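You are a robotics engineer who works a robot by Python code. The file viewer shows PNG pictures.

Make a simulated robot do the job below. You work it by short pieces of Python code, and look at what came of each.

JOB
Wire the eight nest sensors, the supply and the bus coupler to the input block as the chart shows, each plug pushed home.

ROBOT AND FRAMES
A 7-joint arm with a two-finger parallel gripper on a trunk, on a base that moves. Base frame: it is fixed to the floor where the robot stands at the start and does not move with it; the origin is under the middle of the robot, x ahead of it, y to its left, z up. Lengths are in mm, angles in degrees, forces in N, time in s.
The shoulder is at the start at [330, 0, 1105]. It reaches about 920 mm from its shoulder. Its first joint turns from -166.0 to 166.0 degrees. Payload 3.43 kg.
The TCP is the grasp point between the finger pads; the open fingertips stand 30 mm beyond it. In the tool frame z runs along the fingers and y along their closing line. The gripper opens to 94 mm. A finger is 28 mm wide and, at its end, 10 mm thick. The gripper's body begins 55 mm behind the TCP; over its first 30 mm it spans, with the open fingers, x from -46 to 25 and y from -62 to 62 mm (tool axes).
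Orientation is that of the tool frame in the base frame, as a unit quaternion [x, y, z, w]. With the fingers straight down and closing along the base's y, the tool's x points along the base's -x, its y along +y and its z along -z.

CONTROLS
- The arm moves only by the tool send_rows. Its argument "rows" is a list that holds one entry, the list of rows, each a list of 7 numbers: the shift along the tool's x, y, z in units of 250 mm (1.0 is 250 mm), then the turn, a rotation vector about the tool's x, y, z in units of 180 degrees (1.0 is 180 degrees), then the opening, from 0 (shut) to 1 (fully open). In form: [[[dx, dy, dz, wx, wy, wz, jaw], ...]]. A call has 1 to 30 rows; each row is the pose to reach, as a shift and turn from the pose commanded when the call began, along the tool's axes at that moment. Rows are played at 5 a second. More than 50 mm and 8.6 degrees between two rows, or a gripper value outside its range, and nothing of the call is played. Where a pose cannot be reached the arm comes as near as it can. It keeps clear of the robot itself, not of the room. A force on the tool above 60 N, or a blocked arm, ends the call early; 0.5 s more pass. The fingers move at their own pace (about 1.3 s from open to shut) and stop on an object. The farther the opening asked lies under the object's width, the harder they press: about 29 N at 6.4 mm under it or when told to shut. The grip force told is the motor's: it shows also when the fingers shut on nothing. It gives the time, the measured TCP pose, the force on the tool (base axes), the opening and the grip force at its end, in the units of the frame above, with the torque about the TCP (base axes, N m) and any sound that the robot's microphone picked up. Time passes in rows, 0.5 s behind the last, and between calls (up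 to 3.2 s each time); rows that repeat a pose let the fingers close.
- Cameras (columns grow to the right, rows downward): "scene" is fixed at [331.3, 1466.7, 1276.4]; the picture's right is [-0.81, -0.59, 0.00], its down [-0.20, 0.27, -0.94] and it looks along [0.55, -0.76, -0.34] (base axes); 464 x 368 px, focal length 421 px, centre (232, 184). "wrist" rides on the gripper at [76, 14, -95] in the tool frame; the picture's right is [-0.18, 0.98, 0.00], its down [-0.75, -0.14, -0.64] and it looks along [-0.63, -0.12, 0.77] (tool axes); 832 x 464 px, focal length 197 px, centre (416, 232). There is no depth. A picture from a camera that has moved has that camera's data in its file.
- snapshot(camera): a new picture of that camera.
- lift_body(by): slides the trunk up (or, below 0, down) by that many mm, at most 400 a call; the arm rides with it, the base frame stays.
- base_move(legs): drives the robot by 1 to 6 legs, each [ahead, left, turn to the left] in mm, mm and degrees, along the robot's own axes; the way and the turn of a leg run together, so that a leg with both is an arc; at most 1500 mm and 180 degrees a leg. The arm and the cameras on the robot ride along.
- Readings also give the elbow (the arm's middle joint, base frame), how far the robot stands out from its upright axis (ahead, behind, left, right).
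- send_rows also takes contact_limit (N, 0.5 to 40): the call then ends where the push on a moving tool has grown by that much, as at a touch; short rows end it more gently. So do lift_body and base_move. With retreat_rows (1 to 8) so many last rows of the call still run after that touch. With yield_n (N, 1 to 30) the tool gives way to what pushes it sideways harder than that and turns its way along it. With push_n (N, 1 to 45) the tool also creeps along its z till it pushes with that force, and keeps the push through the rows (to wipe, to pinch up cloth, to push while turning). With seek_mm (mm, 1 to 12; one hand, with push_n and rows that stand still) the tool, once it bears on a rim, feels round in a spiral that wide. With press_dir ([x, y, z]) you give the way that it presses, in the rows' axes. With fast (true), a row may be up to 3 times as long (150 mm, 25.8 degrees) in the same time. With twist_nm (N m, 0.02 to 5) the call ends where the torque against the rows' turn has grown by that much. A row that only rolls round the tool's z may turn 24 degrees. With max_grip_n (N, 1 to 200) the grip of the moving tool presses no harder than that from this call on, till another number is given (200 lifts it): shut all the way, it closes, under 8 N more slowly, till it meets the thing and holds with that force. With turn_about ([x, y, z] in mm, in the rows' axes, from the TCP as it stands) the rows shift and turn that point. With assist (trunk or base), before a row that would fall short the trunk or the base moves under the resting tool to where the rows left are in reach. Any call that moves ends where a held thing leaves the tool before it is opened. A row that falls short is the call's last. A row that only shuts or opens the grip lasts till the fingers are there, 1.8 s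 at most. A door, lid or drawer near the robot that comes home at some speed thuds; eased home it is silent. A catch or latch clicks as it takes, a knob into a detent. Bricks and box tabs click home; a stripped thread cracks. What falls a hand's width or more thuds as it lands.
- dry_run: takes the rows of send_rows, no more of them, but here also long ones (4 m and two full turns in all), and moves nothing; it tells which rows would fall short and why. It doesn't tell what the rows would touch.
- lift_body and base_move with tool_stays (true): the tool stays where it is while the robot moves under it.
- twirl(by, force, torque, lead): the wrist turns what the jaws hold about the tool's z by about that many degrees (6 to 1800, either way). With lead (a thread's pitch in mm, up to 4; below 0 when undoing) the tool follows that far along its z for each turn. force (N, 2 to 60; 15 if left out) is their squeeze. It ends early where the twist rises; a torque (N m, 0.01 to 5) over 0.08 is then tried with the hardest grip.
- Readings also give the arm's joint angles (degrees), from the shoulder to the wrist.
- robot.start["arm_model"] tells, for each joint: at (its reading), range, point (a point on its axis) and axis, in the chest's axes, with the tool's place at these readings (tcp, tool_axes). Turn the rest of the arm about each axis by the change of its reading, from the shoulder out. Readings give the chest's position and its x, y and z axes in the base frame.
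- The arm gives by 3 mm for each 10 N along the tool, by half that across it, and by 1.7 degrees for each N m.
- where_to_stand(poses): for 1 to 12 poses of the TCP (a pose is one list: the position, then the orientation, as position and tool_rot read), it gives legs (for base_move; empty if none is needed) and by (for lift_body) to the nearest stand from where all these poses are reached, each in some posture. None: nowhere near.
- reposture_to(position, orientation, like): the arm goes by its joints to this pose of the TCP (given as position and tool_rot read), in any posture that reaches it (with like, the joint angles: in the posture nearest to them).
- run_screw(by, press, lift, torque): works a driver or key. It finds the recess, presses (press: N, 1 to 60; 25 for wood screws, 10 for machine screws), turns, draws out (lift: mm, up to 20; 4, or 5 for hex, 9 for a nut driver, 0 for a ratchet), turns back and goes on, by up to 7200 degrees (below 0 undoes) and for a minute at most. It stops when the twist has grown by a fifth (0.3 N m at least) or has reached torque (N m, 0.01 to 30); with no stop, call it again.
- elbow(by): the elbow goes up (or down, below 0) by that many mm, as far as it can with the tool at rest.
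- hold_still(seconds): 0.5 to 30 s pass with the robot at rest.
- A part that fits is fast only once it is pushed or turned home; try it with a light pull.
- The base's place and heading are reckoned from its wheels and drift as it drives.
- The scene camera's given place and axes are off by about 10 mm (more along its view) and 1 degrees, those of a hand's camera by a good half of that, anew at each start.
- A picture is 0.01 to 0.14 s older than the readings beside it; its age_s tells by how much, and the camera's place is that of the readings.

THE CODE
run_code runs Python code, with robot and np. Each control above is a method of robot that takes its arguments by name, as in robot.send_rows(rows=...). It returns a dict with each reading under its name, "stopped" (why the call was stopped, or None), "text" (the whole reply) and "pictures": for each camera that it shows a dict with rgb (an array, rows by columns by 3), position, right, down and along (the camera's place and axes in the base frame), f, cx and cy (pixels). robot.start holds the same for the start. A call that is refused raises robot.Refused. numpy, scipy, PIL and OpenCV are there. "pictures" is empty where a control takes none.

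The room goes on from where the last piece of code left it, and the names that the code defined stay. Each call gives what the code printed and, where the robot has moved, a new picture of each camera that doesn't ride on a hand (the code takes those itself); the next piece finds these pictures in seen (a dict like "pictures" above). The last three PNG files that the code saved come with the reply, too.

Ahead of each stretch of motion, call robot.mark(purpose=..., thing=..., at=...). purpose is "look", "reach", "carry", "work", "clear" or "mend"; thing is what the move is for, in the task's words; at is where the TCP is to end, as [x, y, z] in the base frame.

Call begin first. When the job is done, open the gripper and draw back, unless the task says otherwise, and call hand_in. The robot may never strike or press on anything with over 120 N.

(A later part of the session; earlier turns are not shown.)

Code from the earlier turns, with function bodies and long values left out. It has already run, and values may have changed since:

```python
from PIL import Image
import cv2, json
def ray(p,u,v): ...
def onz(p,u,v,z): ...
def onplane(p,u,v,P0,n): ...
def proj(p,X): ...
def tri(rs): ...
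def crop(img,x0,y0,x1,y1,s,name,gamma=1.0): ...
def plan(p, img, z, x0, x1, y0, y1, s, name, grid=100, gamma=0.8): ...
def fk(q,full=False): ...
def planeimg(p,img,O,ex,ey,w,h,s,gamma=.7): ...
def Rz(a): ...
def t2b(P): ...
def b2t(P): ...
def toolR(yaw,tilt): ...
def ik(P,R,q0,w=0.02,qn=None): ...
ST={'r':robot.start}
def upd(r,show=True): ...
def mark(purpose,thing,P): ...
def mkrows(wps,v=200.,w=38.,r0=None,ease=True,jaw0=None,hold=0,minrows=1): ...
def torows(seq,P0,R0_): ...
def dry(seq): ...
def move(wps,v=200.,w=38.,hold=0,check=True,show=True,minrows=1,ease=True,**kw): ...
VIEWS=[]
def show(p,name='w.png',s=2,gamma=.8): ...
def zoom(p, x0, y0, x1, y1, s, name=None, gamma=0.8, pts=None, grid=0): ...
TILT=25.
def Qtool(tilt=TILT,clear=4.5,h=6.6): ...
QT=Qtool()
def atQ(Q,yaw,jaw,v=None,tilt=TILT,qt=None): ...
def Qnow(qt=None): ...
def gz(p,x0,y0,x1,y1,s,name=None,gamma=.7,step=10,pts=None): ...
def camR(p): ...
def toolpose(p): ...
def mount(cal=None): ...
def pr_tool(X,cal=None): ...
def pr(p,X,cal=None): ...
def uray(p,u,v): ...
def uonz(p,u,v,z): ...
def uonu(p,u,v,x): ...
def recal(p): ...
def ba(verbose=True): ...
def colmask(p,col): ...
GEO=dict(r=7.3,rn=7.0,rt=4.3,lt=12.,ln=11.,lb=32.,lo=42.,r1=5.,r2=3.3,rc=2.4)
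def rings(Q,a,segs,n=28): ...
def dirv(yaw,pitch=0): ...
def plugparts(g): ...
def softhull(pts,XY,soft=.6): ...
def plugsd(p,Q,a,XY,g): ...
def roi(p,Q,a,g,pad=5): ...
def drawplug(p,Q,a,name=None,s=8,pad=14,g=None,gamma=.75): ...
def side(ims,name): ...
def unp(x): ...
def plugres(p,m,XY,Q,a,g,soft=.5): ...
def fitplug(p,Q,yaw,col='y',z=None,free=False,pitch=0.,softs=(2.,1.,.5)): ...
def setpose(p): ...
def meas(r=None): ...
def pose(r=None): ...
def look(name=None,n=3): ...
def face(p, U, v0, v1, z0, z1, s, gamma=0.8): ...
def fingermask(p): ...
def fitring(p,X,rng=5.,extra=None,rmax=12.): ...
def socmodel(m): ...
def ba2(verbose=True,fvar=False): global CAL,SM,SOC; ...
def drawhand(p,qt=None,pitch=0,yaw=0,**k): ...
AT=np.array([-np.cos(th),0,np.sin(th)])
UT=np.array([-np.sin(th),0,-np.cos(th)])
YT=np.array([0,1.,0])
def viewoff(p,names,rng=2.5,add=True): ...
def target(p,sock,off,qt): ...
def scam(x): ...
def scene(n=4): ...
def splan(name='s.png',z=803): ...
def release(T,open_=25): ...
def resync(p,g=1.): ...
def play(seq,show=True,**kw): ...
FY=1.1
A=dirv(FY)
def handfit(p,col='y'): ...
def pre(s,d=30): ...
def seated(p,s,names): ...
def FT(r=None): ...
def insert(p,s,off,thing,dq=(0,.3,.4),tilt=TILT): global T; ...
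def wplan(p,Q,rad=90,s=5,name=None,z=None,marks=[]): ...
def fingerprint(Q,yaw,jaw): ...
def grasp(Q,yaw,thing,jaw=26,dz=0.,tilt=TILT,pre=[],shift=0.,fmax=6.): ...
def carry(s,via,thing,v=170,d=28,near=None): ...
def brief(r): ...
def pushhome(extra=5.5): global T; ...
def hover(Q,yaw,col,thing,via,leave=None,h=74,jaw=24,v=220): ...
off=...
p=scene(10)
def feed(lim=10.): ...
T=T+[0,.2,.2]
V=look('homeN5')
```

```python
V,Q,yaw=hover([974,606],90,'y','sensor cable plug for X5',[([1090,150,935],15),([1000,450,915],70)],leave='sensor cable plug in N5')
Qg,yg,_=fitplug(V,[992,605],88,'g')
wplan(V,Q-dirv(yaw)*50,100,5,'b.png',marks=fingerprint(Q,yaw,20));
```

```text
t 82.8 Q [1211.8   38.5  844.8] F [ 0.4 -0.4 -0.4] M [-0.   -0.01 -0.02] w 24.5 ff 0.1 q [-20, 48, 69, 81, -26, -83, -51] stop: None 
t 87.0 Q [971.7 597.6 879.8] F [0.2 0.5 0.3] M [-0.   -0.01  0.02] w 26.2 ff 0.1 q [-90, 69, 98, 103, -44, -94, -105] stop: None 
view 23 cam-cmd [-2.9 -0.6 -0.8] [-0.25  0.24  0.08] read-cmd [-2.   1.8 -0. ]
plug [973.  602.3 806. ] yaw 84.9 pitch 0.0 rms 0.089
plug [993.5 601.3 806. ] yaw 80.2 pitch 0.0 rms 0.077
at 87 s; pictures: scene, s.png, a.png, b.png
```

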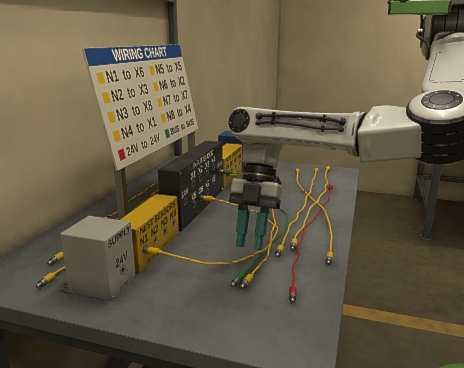

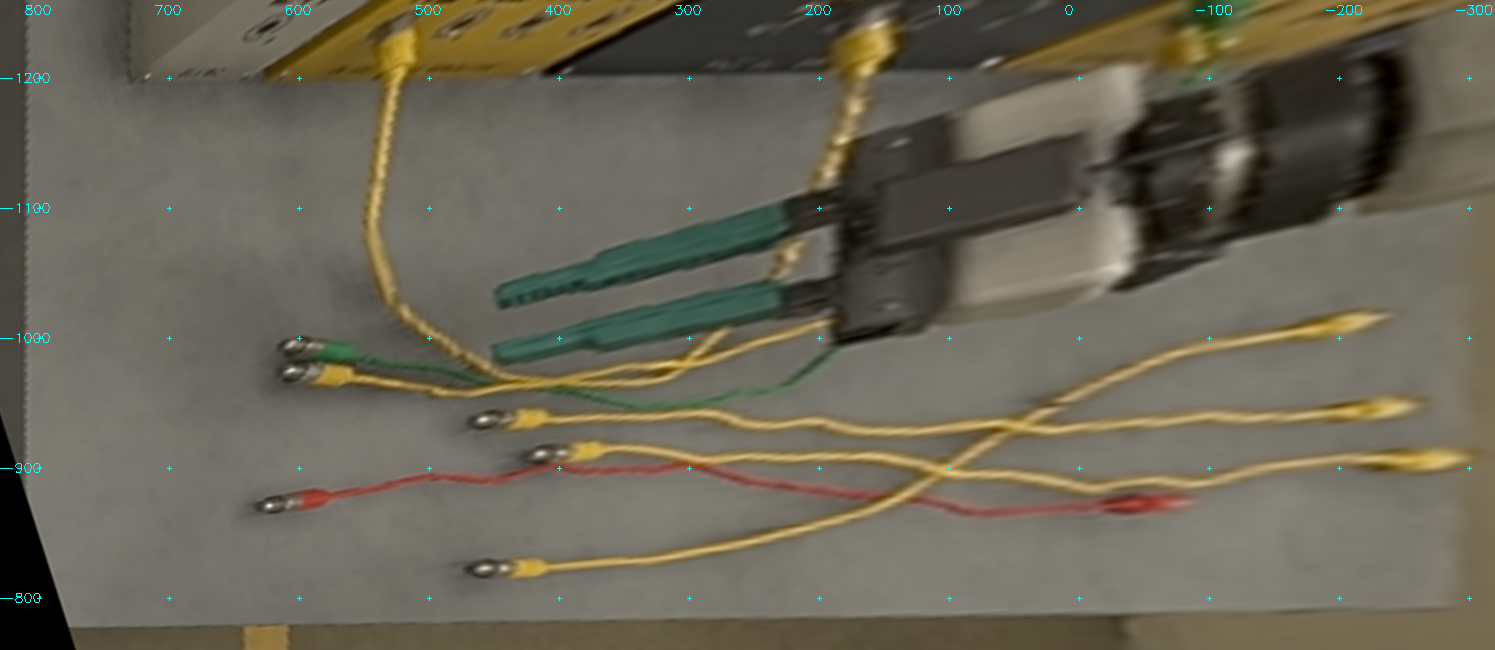

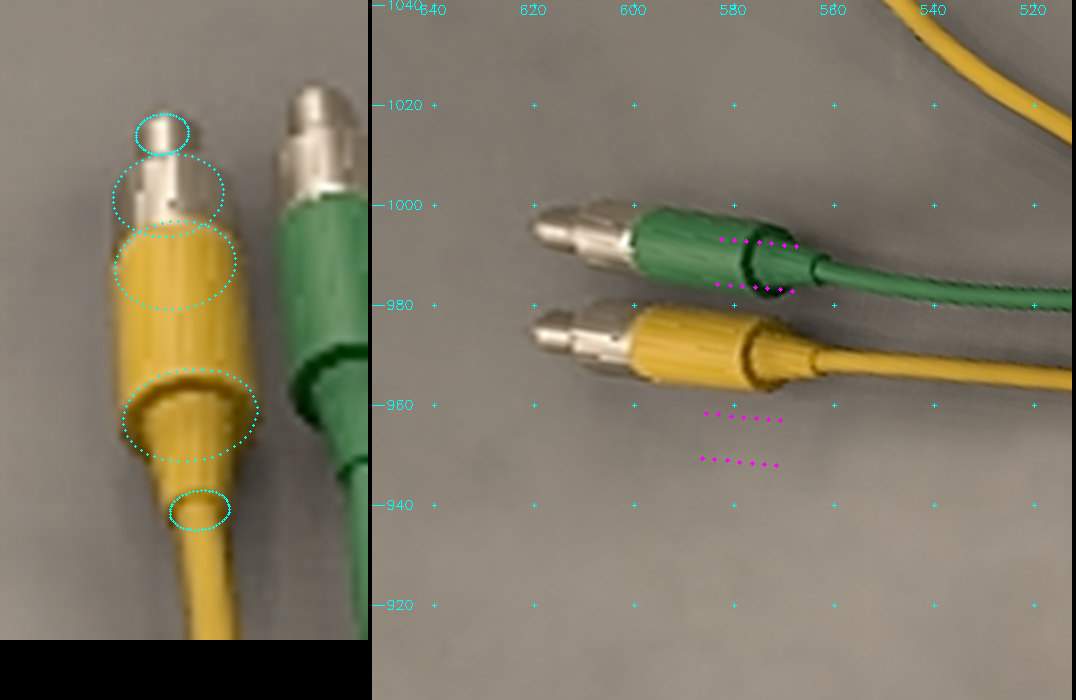

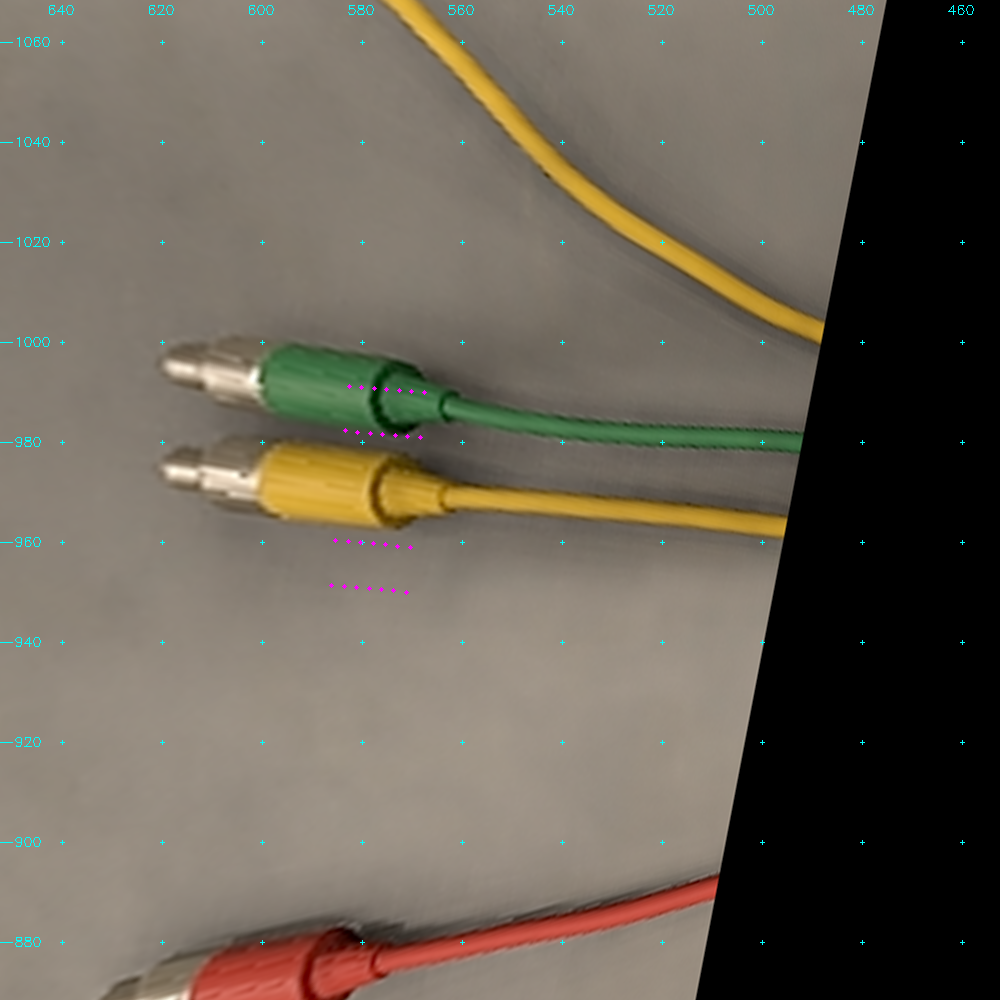

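```python
ZP=806.5
a=dirv(yaw);b=-np.cross([0,0,1],a);G=np.r_[Q[:2],ZP]
mark('reach','sensor cable plug for X5',atQ(G,yaw,28)[0])
r=move([atQ(G-b*7.5+[0,0,22],yaw,28,110)])
r=move([atQ(G-b*7.3+[0,0,11.8],yaw,28,22),atQ(G+b*2.5+[0,0,10.3],yaw,28,18),atQ(G-b*3.5+[0,0,7],yaw,28,18),atQ(G-b*4+[0,0,0],yaw,28,18)],contact_limit=8.,ease=False)
V=look('Y2Lb');Q2,yaw2,_=fitplug(V,Q,yaw);drawplug(V,Q2,dirv(yaw2),'a.png',pad=50,s=7);
```

```text
t 88.7 Q [965.6 602.  828.9] F [0.7 0.1 0.2] M [-0.   -0.01 -0.04] w 28.1 ff 0.1 q [-92, 66, 104, 101, -38, -86, -101] stop: None 
t 90.1 Q [967.2 601.7 819.7] F [-1.3 -0.4  3.5] M [-0.04 -0.08 -0.02] w 28.0 ff 0.0 q [-92, 65, 104, 100, -38, -85, -101] stop: stopped in row 5: the force on the tool chang 
view 24 cam-cmd [ 0.5 -1.6  2.3] [ 0.25 -0.65 -0.28] read-cmd [ 0.1 -1.3  1.3]
plug [973.3 601.9 806.5] yaw 84.7 pitch 0.0 rms 0.078
at 90 s; pictures: scene, a.png
```

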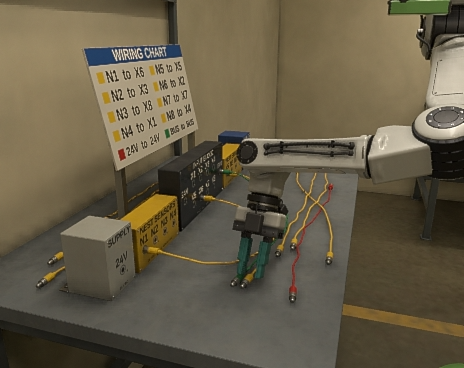

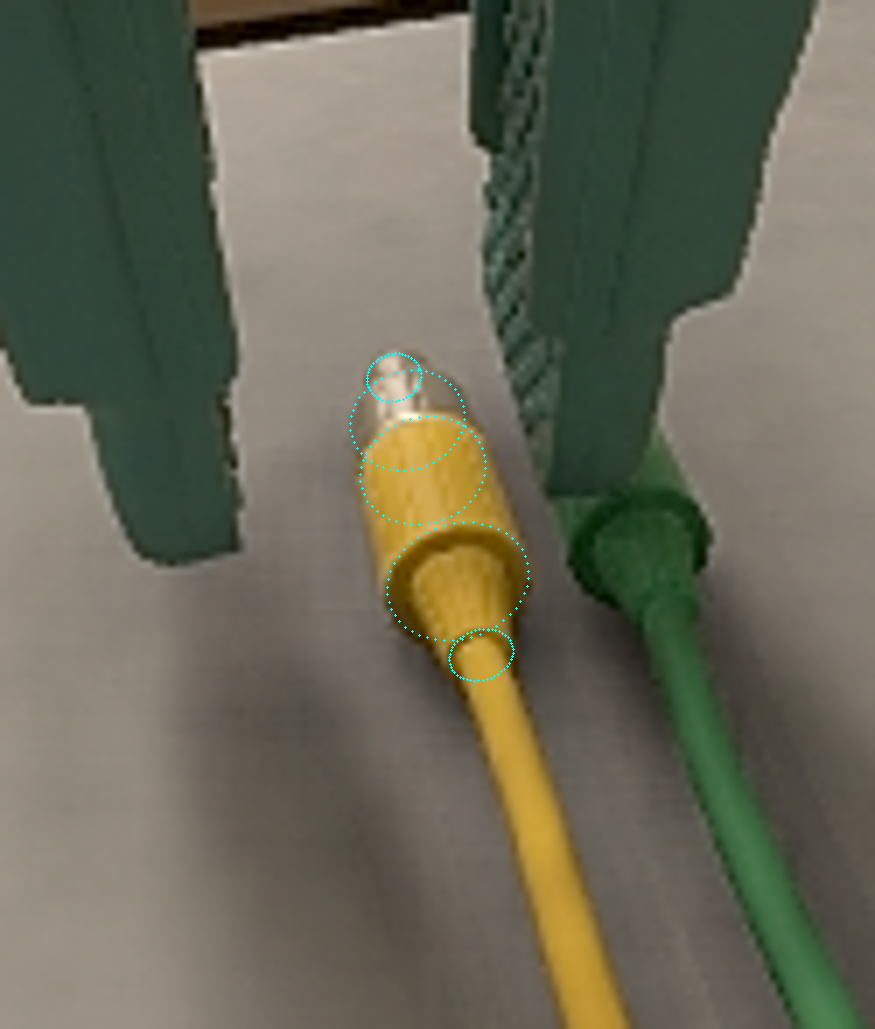

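```python
mark('work','green plug, rolled aside',pose()[0])
P,R=pose();P=P+[0,0,.3]
r=play([(P,R,62)])
V=look('rolled');Q2,yaw2,_=fitplug(V,Q,yaw);Qg,yg,_=fitplug(V,[1001,601],80,'g');drawplug(V,Q2,dirv(yaw2),'a.png',pad=70,s=6);
```

```text
t 91.1 Q [967.6 601.1 820. ] F [-0.1 -0.9  5.8] M [-0.07 -0.18 -0.08] w 62.1 ff 0.0 q [-92, 65, 104, 100, -38, -86, -101] stop: None 
view 25 cam-cmd [ 0.9 -2.9  2.4] [ 0.07 -0.57 -0.15] read-cmd [ 0.6 -1.8  1.5]
plug [973.7 602.4 806.5] yaw 85.0 pitch 0.0 rms 0.088
plug [1005.2  600.5  806.5] yaw 78.7 pitch 0.0 rms 0.269
at 91 s; pictures: scene, a.png
```

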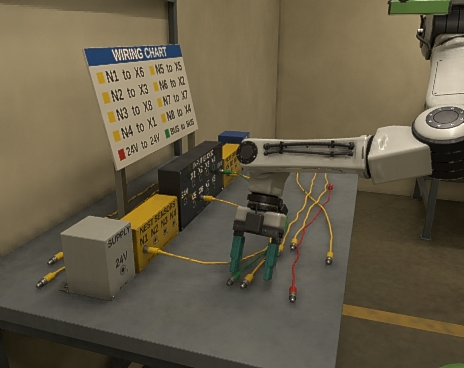

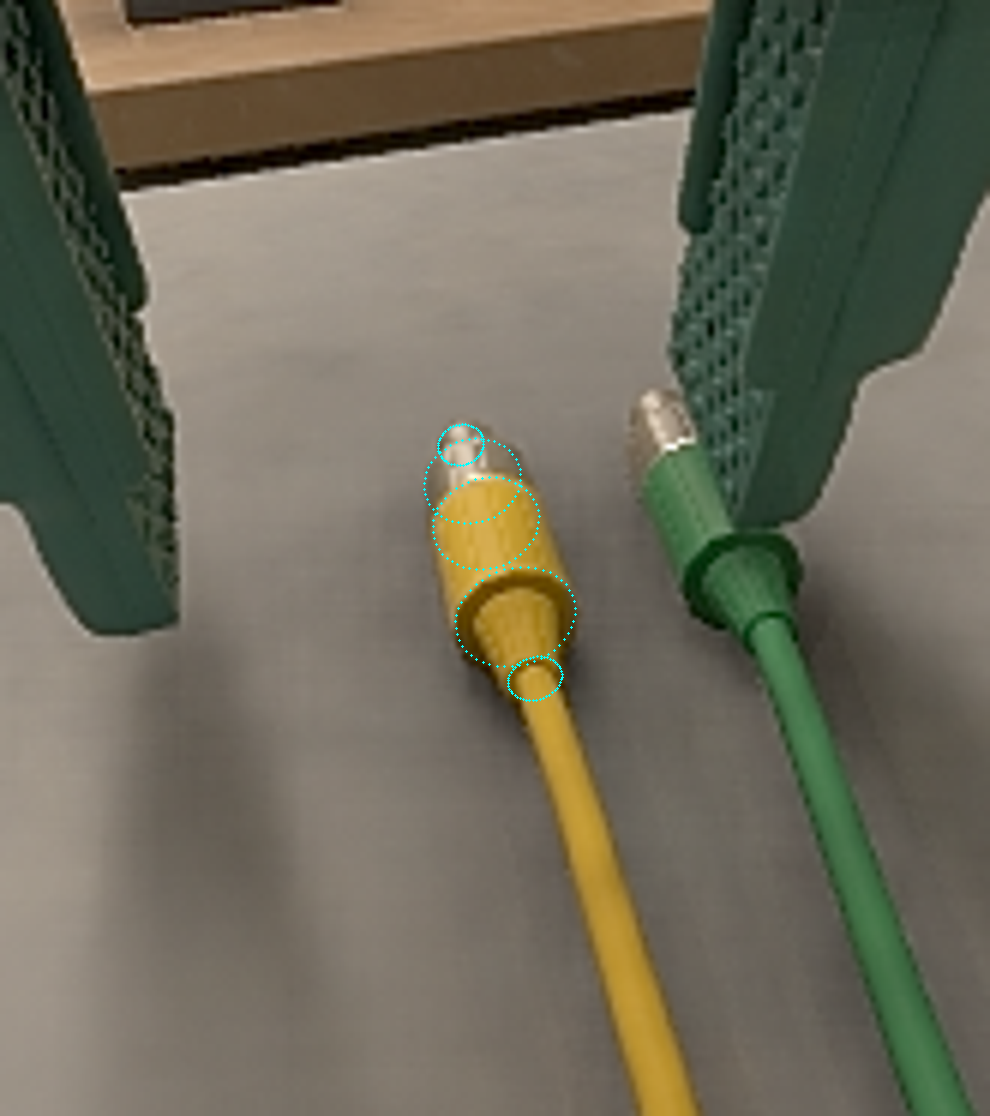

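```python
G=np.r_[Q2[:2],ZP];yaw=yaw2
mark('reach','sensor cable plug for X5',atQ(G,yaw,21)[0])
P,R=pose()
r=play([(P+[0,0,6],R,62),(P+[0,0,8],R,62),atQ(G-b*1+[0,0,19],yaw,21),atQ(G-b*1+[0,0,18],yaw,21),atQ(G-b*1+[0,0,17.5],yaw,21)])
V=look('Y2Lc');resync(V,.6);Q,yaw,_=fitplug(V,G,yaw);Qg,yg,_=fitplug(V,[1003,601],80,'g');drawplug(V,Q,dirv(yaw),'a.png',pad=60,s=6);
```

```text
t 92.5 Q [973.1 603.  823.3] F [0.8 0.3 0.5] M [-0.04 -0.02  0.03] w 21.5 ff 0.1 q [-91, 65, 103, 99, -38, -86, -100] stop: None 
view 26 cam-cmd [-0.5 -0.6  0.8] [ 0.04 -0.3  -0.16] read-cmd [ 0.1  0.5 -0.7]
plug [972.2 603.4 806.5] yaw 84.6 pitch 0.0 rms 0.093
plug [998.5 604.7 806.5] yaw 78.4 pitch 0.0 rms 0.310
at 93 s; pictures: scene, a.png
```

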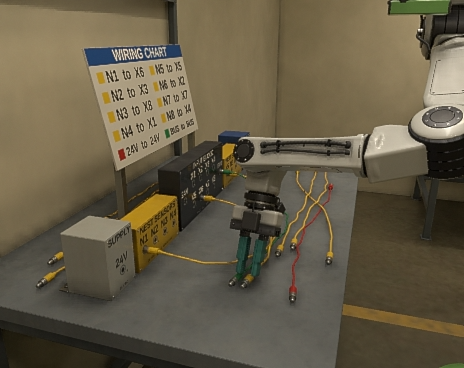

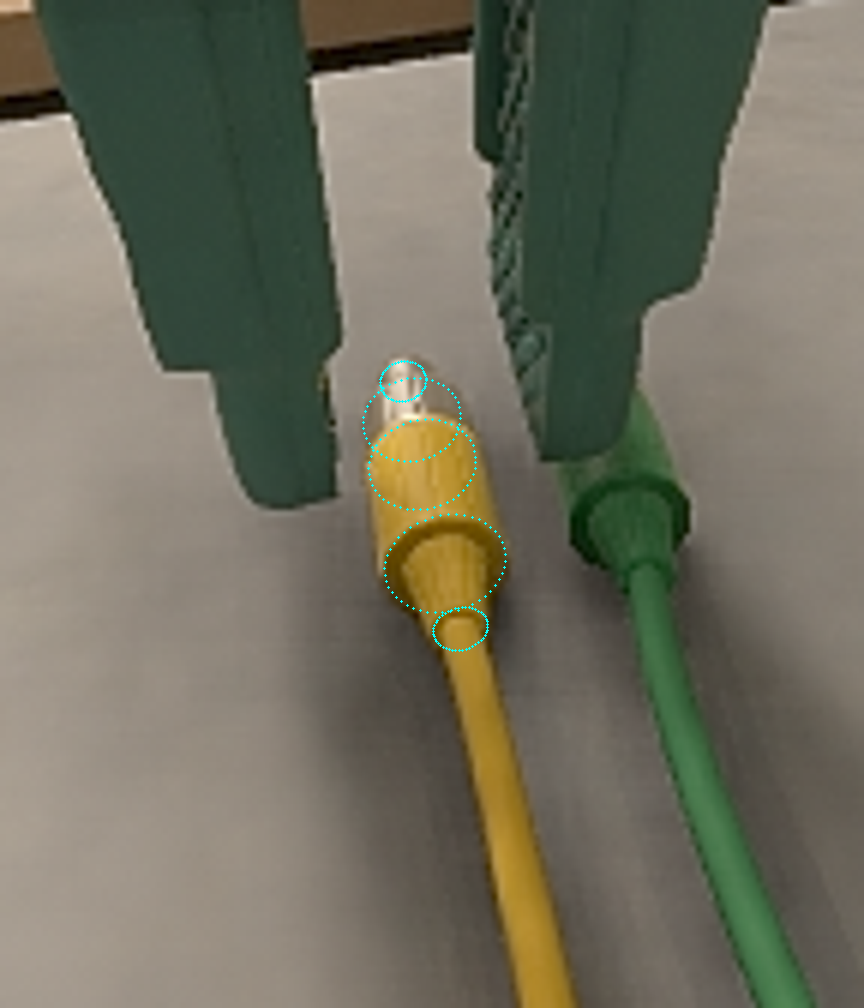

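```python
a=dirv(yaw);b=-np.cross([0,0,1],a);G=np.r_[Q[:2],ZP]
r=move([atQ(G-b*4.2+[0,0,14],yaw,24,22),atQ(G-b*4+[0,0,10.8],yaw,24,15),atQ(G-b*.5+[0,0,7.5],yaw,24,12),atQ(G-b*1+[0,0,0],yaw,24,18)],contact_limit=8.,ease=False)
V=look('Y2Ld');Q2,yaw2,_=fitplug(V,Q,yaw);drawplug(V,Q2,dirv(yaw2),'a.png',pad=50,s=7);
```

```text
t 94.0 Q [968.4 603.3 818.9] F [-0.1  0.3  0.6] M [0.   0.   0.03] w 24.3 ff 0.1 q [-92, 65, 104, 100, -37, -86, -100] stop: stopped in row 5: the force on the tool chang 
view 27 cam-cmd [-0.3 -0.2 -0.2] [ 0.3  -0.27  0.16] read-cmd [-0.4 -0.6 -0.2]
plug [972.8 602.3 806.5] yaw 84.5 pitch 0.0 rms 0.076
at 94 s; pictures: scene, a.png
```

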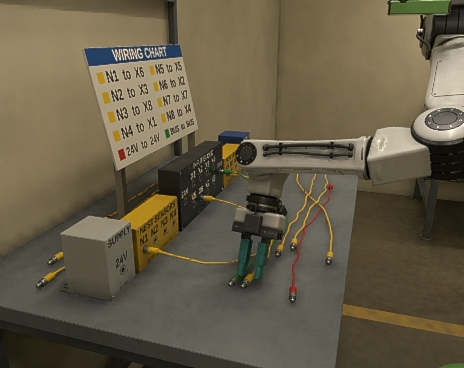

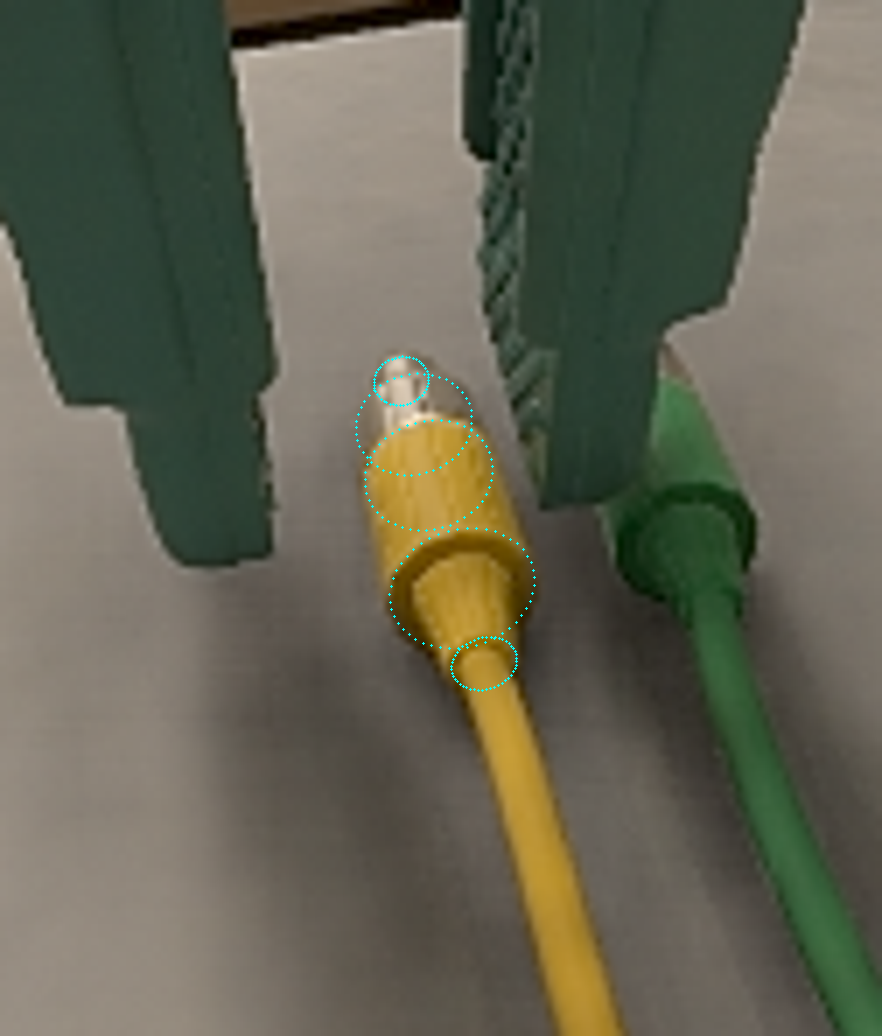

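```python
G=np.r_[Q2[:2],ZP];yaw=yaw2;a=dirv(yaw);b=-np.cross([0,0,1],a)
wplan(V,G-a*45+b*8,45,10,'a.png',z=805,marks=[G-a*x+b*y for x in(31,42,50,58) for y in(0,6,17)]);
```

```text
at 94 s; pictures: a.png
```

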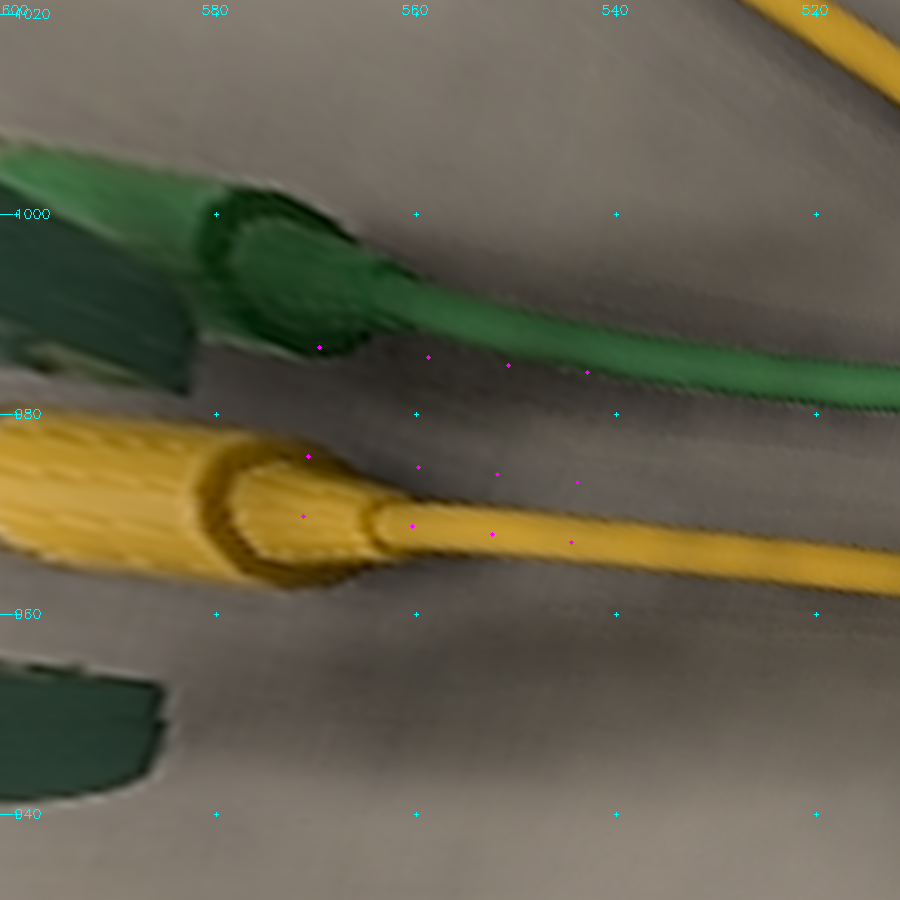

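```python
mark('mend','sensor cable plug for X5',atQ(G,yaw,24)[0])
r=move([atQ(G-a*12-b*5.5+[0,0,13],yaw,24,25),atQ(G-a*25-b*6.3+[0,0,9],yaw,24,25),atQ(G-a*25-b*6.3+[0,0,1.2],yaw,24,22),atQ(G-a*21+b*2.5+[0,0,1.2],yaw,24,22),atQ(G-a*10+b*0+[0,0,1.],yaw,24,25),atQ(G-b*1.5+[0,0,.3],yaw,24,25)],contact_limit=8.,ease=False)
V=look('Y2Le');Q2,yaw2,_=fitplug(V,Q,yaw);print(Qnow().round(1));drawplug(V,Q2,dirv(yaw2),'a.png',pad=50,s=7);
```

```text
t 97.3 Q [970.2 601.7 805.8] F [-0.6 -0.1 -0.1] M [0.   0.   0.03] w 24.1 ff 0.2 q [-91, 64, 104, 98, -36, -85, -100] stop: None 
view 28 cam-cmd [-0.4 -2.4  0. ] [ 0.16 -0.12  0.23] read-cmd [-1.1 -0.8 -1.1]
plug [974.3 601.5 806.5] yaw 84.2 pitch 0.0 rms 0.090
[971.3 602.4 806.8]
at 97 s; pictures: scene, a.png
```

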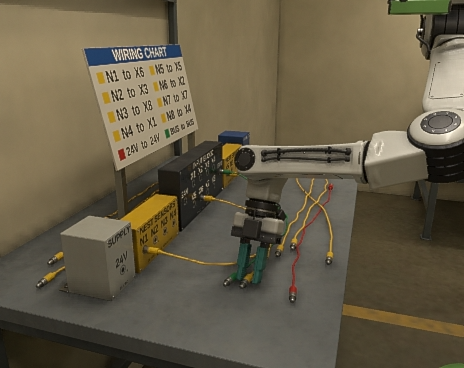

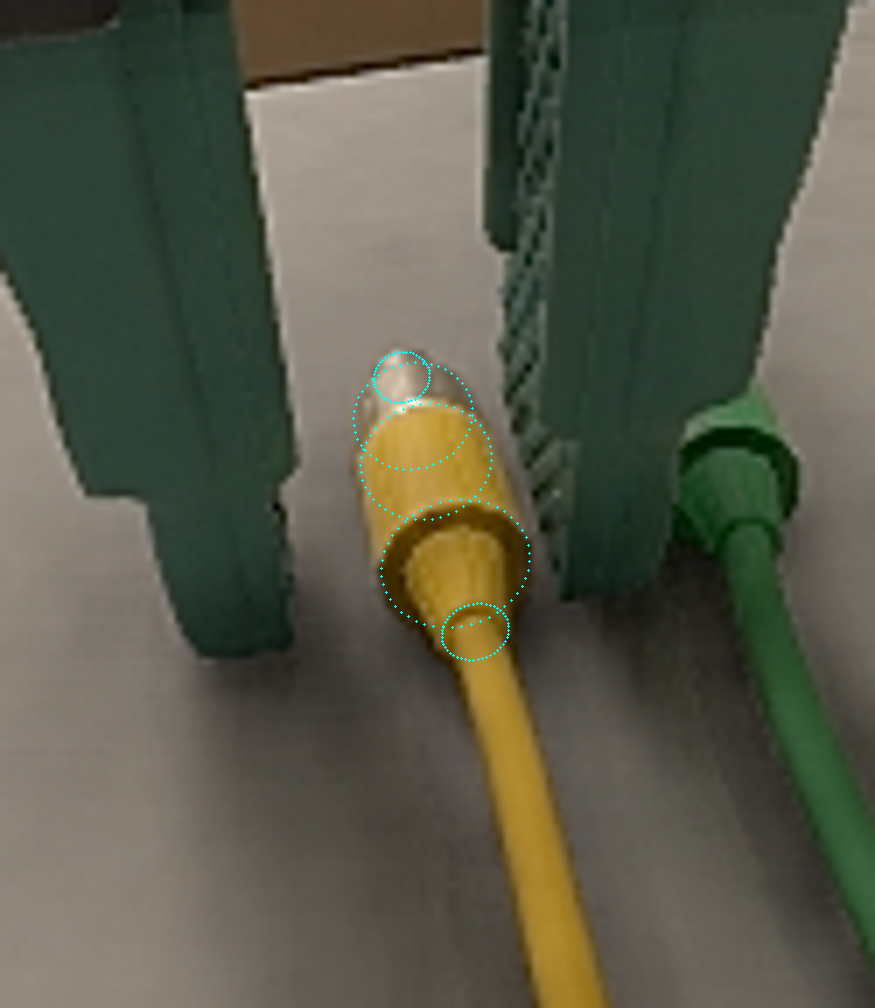

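```python
def closeon(p,Qp,yaw):
    Pc,Rc=toolpose(p);d=Qp-(Pc+Rc@QT);d[2]=0
    P,R,_=atQ(Qnow()+d*.8,yaw,0)
    r=play([(P,R,ST['jaw']),(P,R,0),(P,R,0)]);return 12.3<r['width']<14.6
mark('reach','sensor cable plug for X5',pose()[0])
ok=closeon(V,Q2,yaw2)
if ok: V,off=carry('X5',[([978,595,840],82),([1085,470,875],45)],'sensor cable plug to X5',near=['N4','I24','X5','X7','X8','N3'])
```

```text
t 98.4 Q [974.2 603.7 806.5] F [-0.9 -0.3  0.9] M [-0.03  0.02  0.01] w 13.4 ff 28.7 q [-91, 64, 104, 97, -36, -84, -100] stop: None {'mean force': [-0.7, 0.25, 1.58]}
t 101.9 Q [1174.9  322.   842.9] F [-1.2 -0.2 -0.7] M [0.04 0.01 0.01] w 13.6 ff 28.8 q [-60, 72, 105, 94, -51, -60, -47] stop: None 
view 29 cam-cmd [ 0.3 -1.4 -1.7] [ 0.46 -0.13  0.32] read-cmd [-0.6 -0.6 -1.4]
   N4 [ 0.  -0.8 -0. ] 0.05;   I24 [ 0.  -0.5 -0.2] 0.11;   X5 [ 0.  -0.4 -0. ] 0.23;   X7 [ 0.   0.  -0.2] 0.07;   X8 [ 0.   0.1 -0.3] 0.07;   N3 [ 0.  -1.1  0.1] 0.07;
at 102 s; pictures: scene, w.png, s.png, a.png
```

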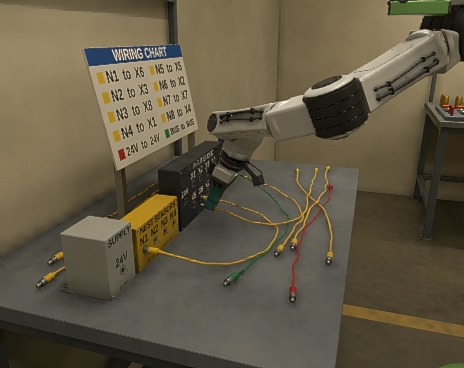

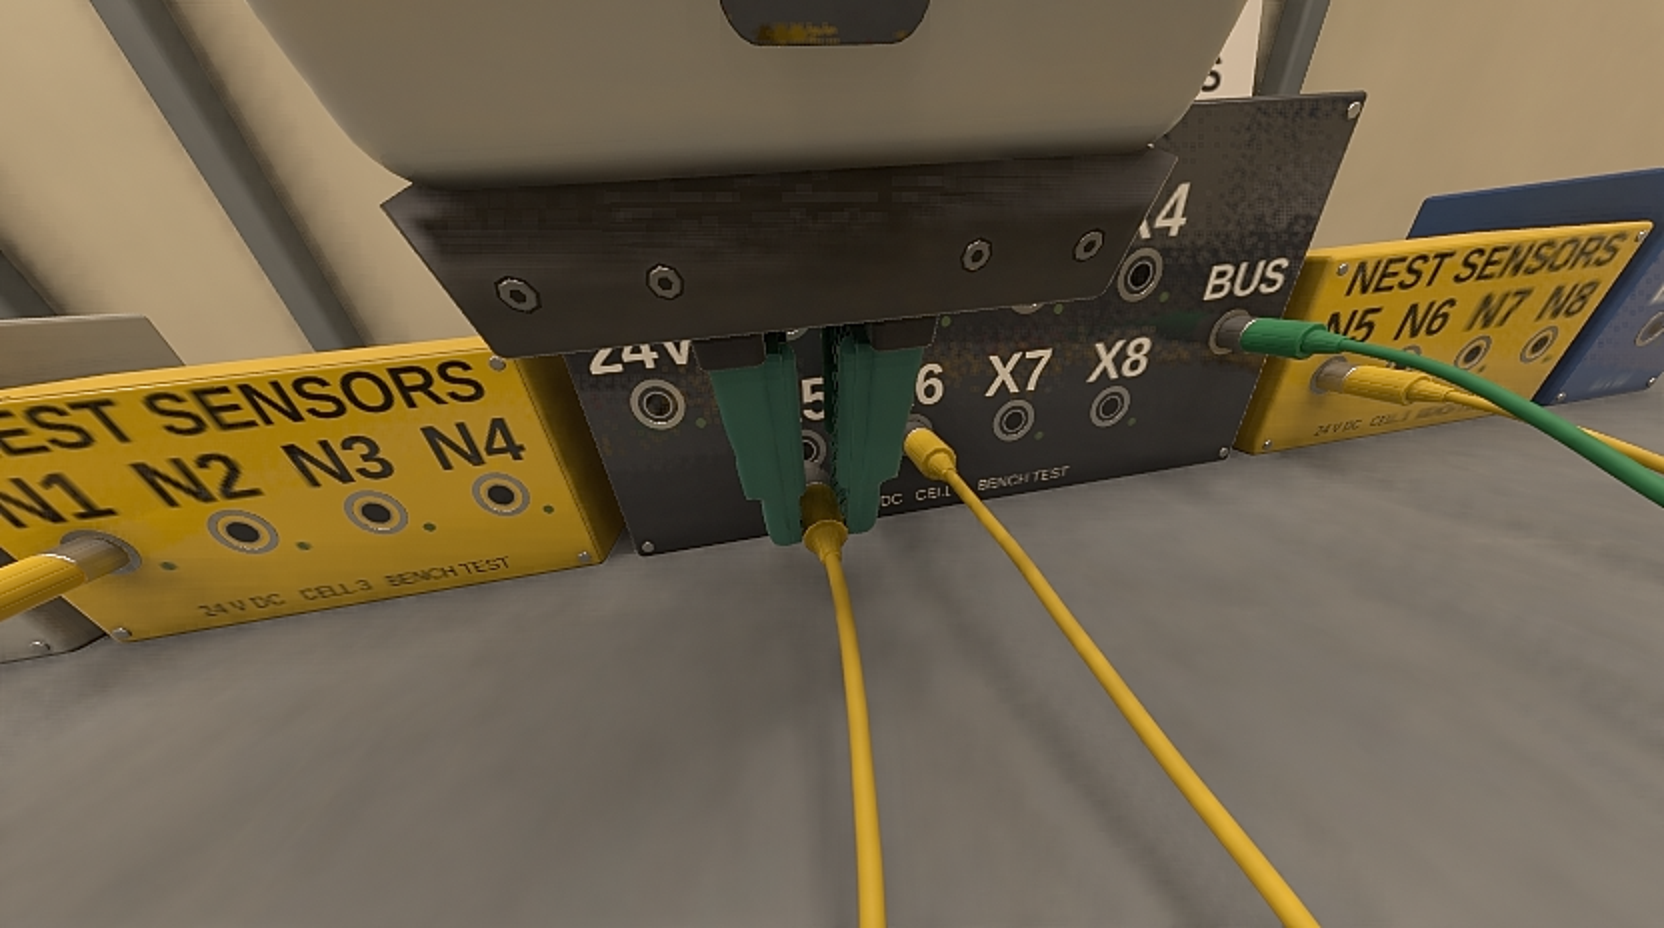

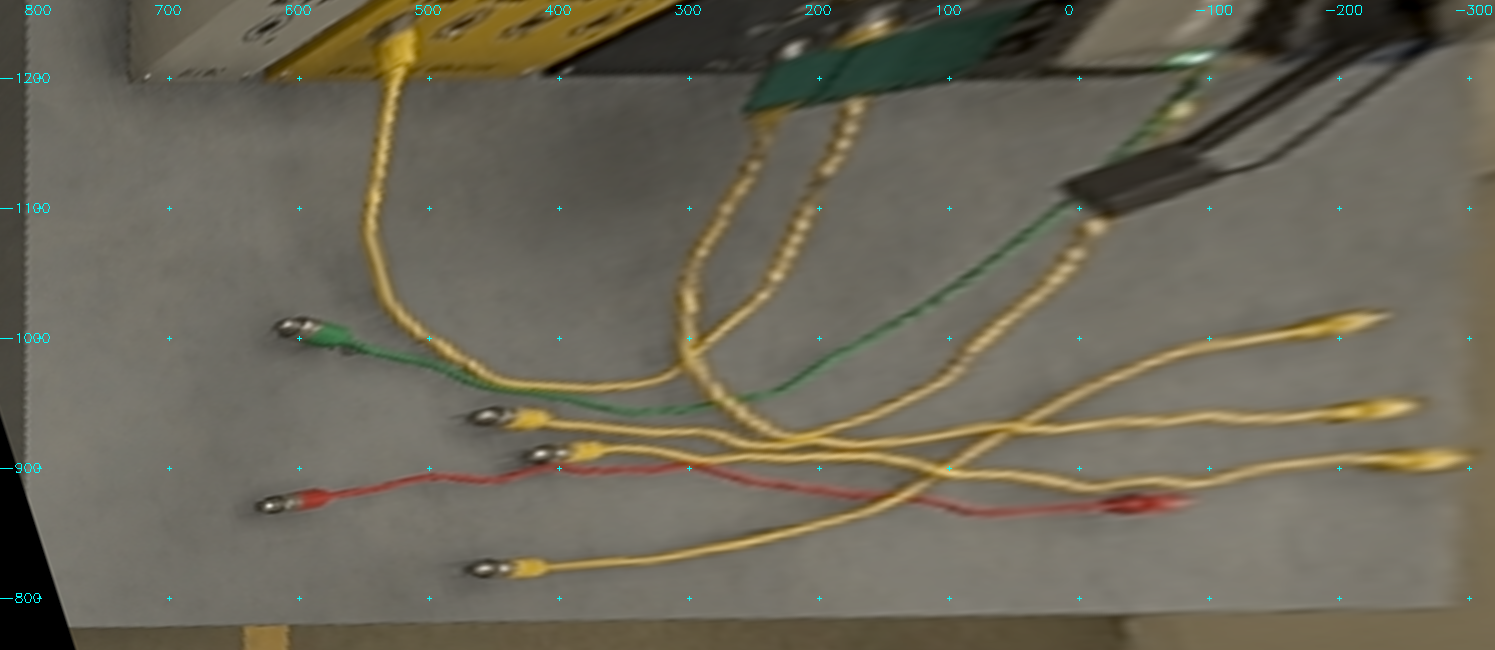

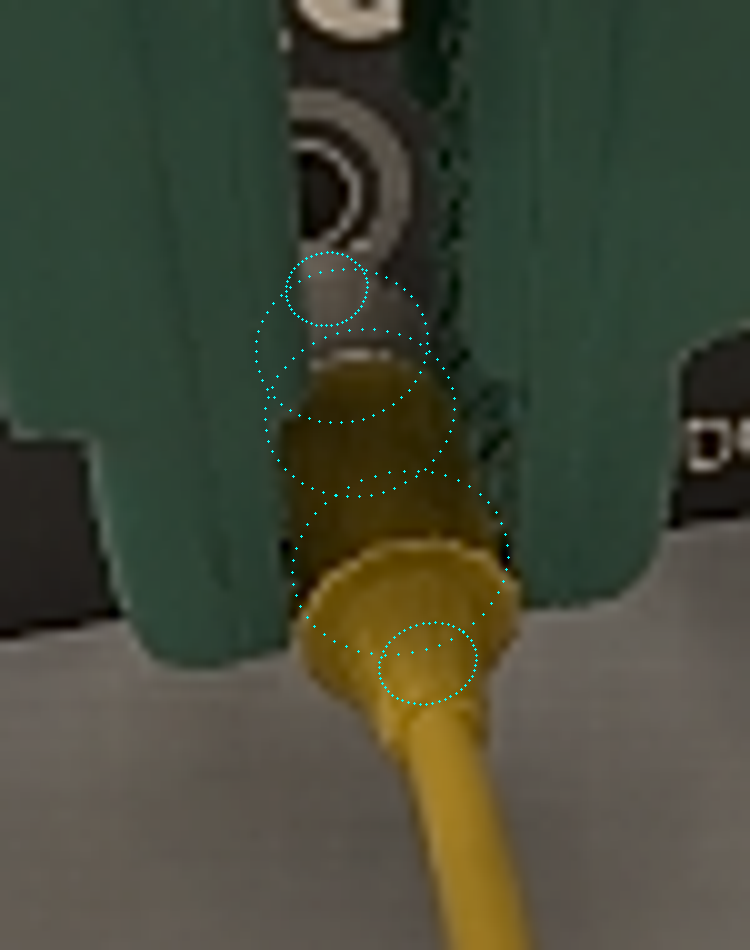

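```python
V29=V
p=scene(10)
def handpose(al,up,pitch,y=.2):
    th=np.radians(TILT+pitch);return QT+AT*al+UT*up+YT*y,np.array([-np.cos(np.radians(TILT-pitch)),0,np.sin(np.radians(TILT-pitch))])
def hand_feats(al,up,pitch):
    q,a=handpose(al,up,pitch);rs=rings(q,a,[(GEO['lt']-.8,4.2),(-GEO['ln'],GEO['r']),(-GEO['lb'],GEO['r']),(-GEO['lo'],GEO['r2'])],90)
    pp=[pr_tool(r_) for r_ in rs]
    return dict(tiptop=pp[0][:,1].min(),fronttop=pp[1][:,1].min(),reartop=pp[2][:,1].min(),rearw=np.ptp(pp[2][:,0]),rearx=(pp[2][:,0].max()+pp[2][:,0].min())/2,boottop=pp[3][:,1].min())
print(hand_feats(0,0,0));print(hand_feats(0,1,0));print(hand_feats(1,0,0));print(hand_feats(0,0,5))
side([gz(VIEWS[12],392,218,432,286,14,gamma=.55,step=5),gz(V29,392,218,432,286,14,gamma=.55,step=5)],'a.png')
Pc,Rc=toolpose(V29);o=np.array(Image.fromarray((255*(p['img'][185:220,195:235]/255)**.6).astype(np.uint8)).resize((40*24,35*24),Image.BICUBIC))
for s_ in(10.7,0,-11,-31,-42):
    u,v=proj(p,Pc+Rc@(QT+AT*s_));cv2.circle(o,(int((u-195)*24),int((v-185)*24)),3,(0,255,255),-1)
for X in ([14,16.8,30],[-14,16.8,30]):
    u,v=proj(p,Pc+Rc@np.array(X));cv2.circle(o,(int((u-195)*24),int((v-185)*24)),3,(255,0,255),-1)
Image.fromarray(o).save('b.png')
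```

```text
{'tiptop': np.float64(230.85419059254068), 'fronttop': np.float64(238.9676132160061), 'reartop': np.float64(253.13610854028207), 'rearw': np.float64(21.555327923035463), 'rearx': np.float64(411.7419117749439), 'boottop': np.float64(268.34537016315727)}
{'tiptop': np.float64(229.77291496440026), 'fronttop': np.float64(237.76156461910256), 'reartop': np.float64(251.80612440631222), 'rearw': np.float64(21.630527439969853), 'rearx': np.float64(411.6064761007299), 'boottop': np.float64(266.98172871314523)}
{'tiptop': np.float64(230.36159014817022), 'fronttop': np.float64(238.35768844057506), 'reartop': np.float64(252.34008426914724), 'rearw': np.float64(21.411023523094855), 'rearx': np.float64(411.5178840044391), 'boottop': np.float64(267.3821808370659)}
{'tiptop': np.float64(230.1342683162224), 'fronttop': np.float64(240.50354247257226), 'reartop': np.float64(257.14752940574596), 'rearw': np.float64(21.31329550482343), 'rearx': np.float64(412.0754138843686), 'boottop': np.float64(273.36394136125955)}
at 102 s; pictures: a.png, b.png
```

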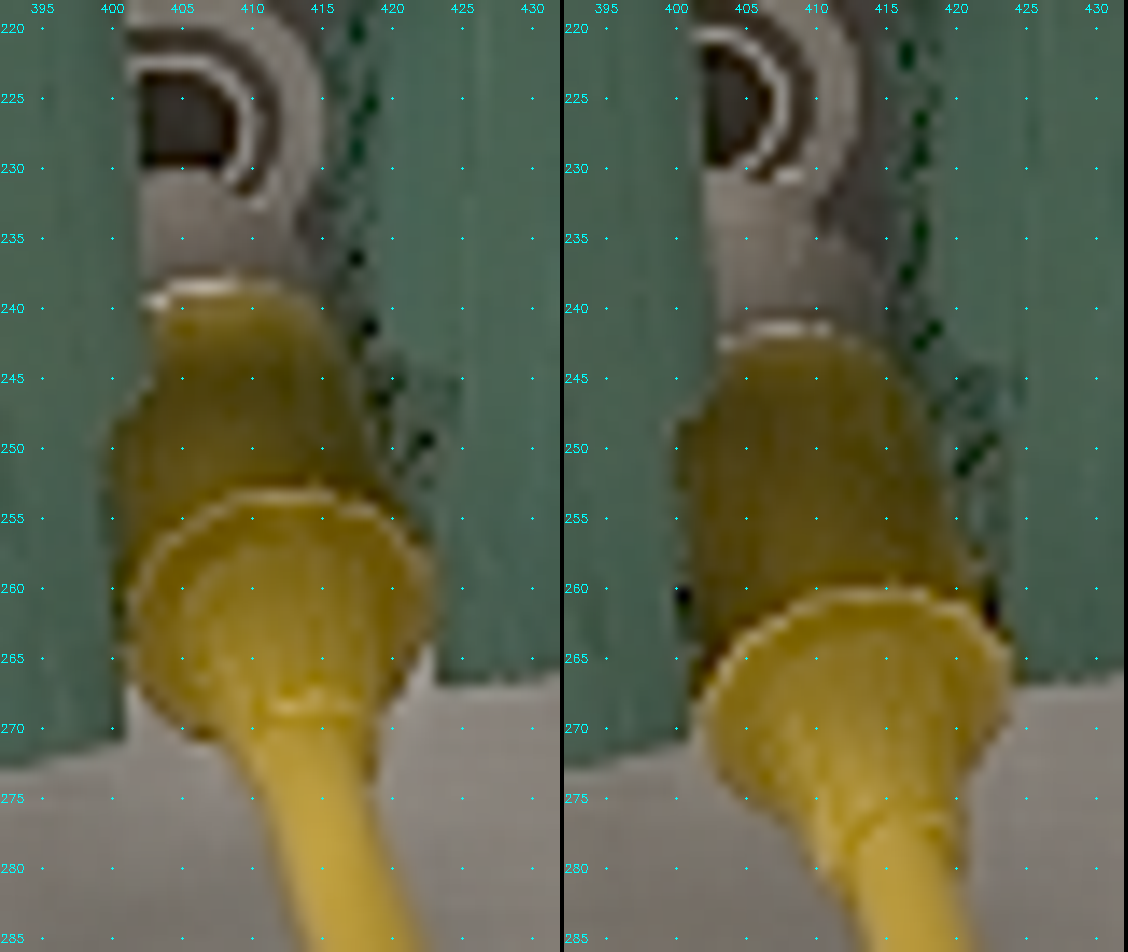

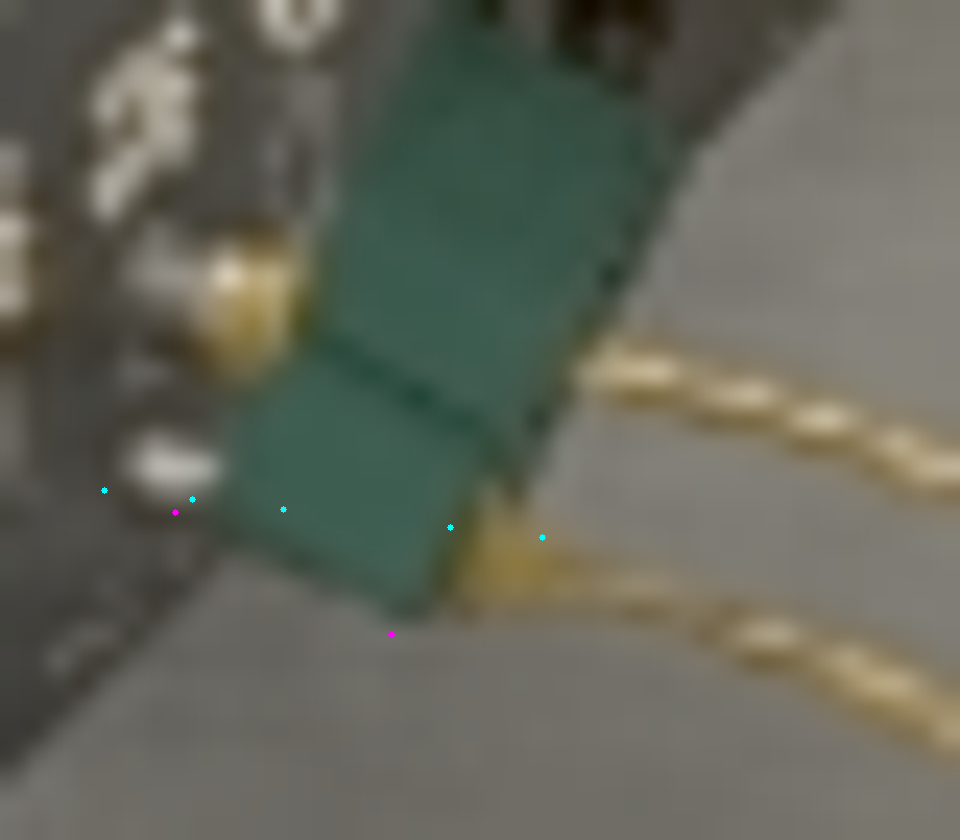

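```python
G=np.r_[(Qnow()-A*8)[:2],ZP+1.2]
mark('mend','sensor cable plug for X5',atQ(G,FY,0)[0])
r=move([atQ(G+[0,0,6],FY,0,70)])
V=look('m1');o1=drawhand(V,s=8,pad=25)
P,R,_=atQ(G,FY,0)
r=play([atQ(G+[0,0,3],FY,0),(P,R,0),(P,R,0),(P,R,0)],max_grip_n=2.)
V=look('m2');side([o1,drawhand(V,s=8,pad=25)],'a.png')
```

```text
t 103.3 Q [1166.4  322.4  813.4] F [ 0.3  0.1 -0.5] M [-0.04  0.02 -0.02] w 13.6 ff 28.5 q [-61, 69, 107, 93, -49, -57, -46] stop: None 
view 30 cam-cmd [ 0.4 -0.5 -0.2] [-0.09 -0.27 -0.14] read-cmd [-1.2  1.  -0.4]
t 104.2 Q [1168.   321.4  810.5] F [ 1.1 -0.5  3.6] M [ 0.01 -0.1  -0.04] w 14.4 ff 4.2 q [-61, 68, 107, 92, -48, -56, -46] stop: None {'mean force': [0.6, 0.09, 4.29]}
view 31 cam-cmd [0.7 0.1 0.5] [-0.2  -0.3  -0.02] read-cmd [ 0.3 -0.1  2.6]
at 104 s; pictures: scene, a.png
```

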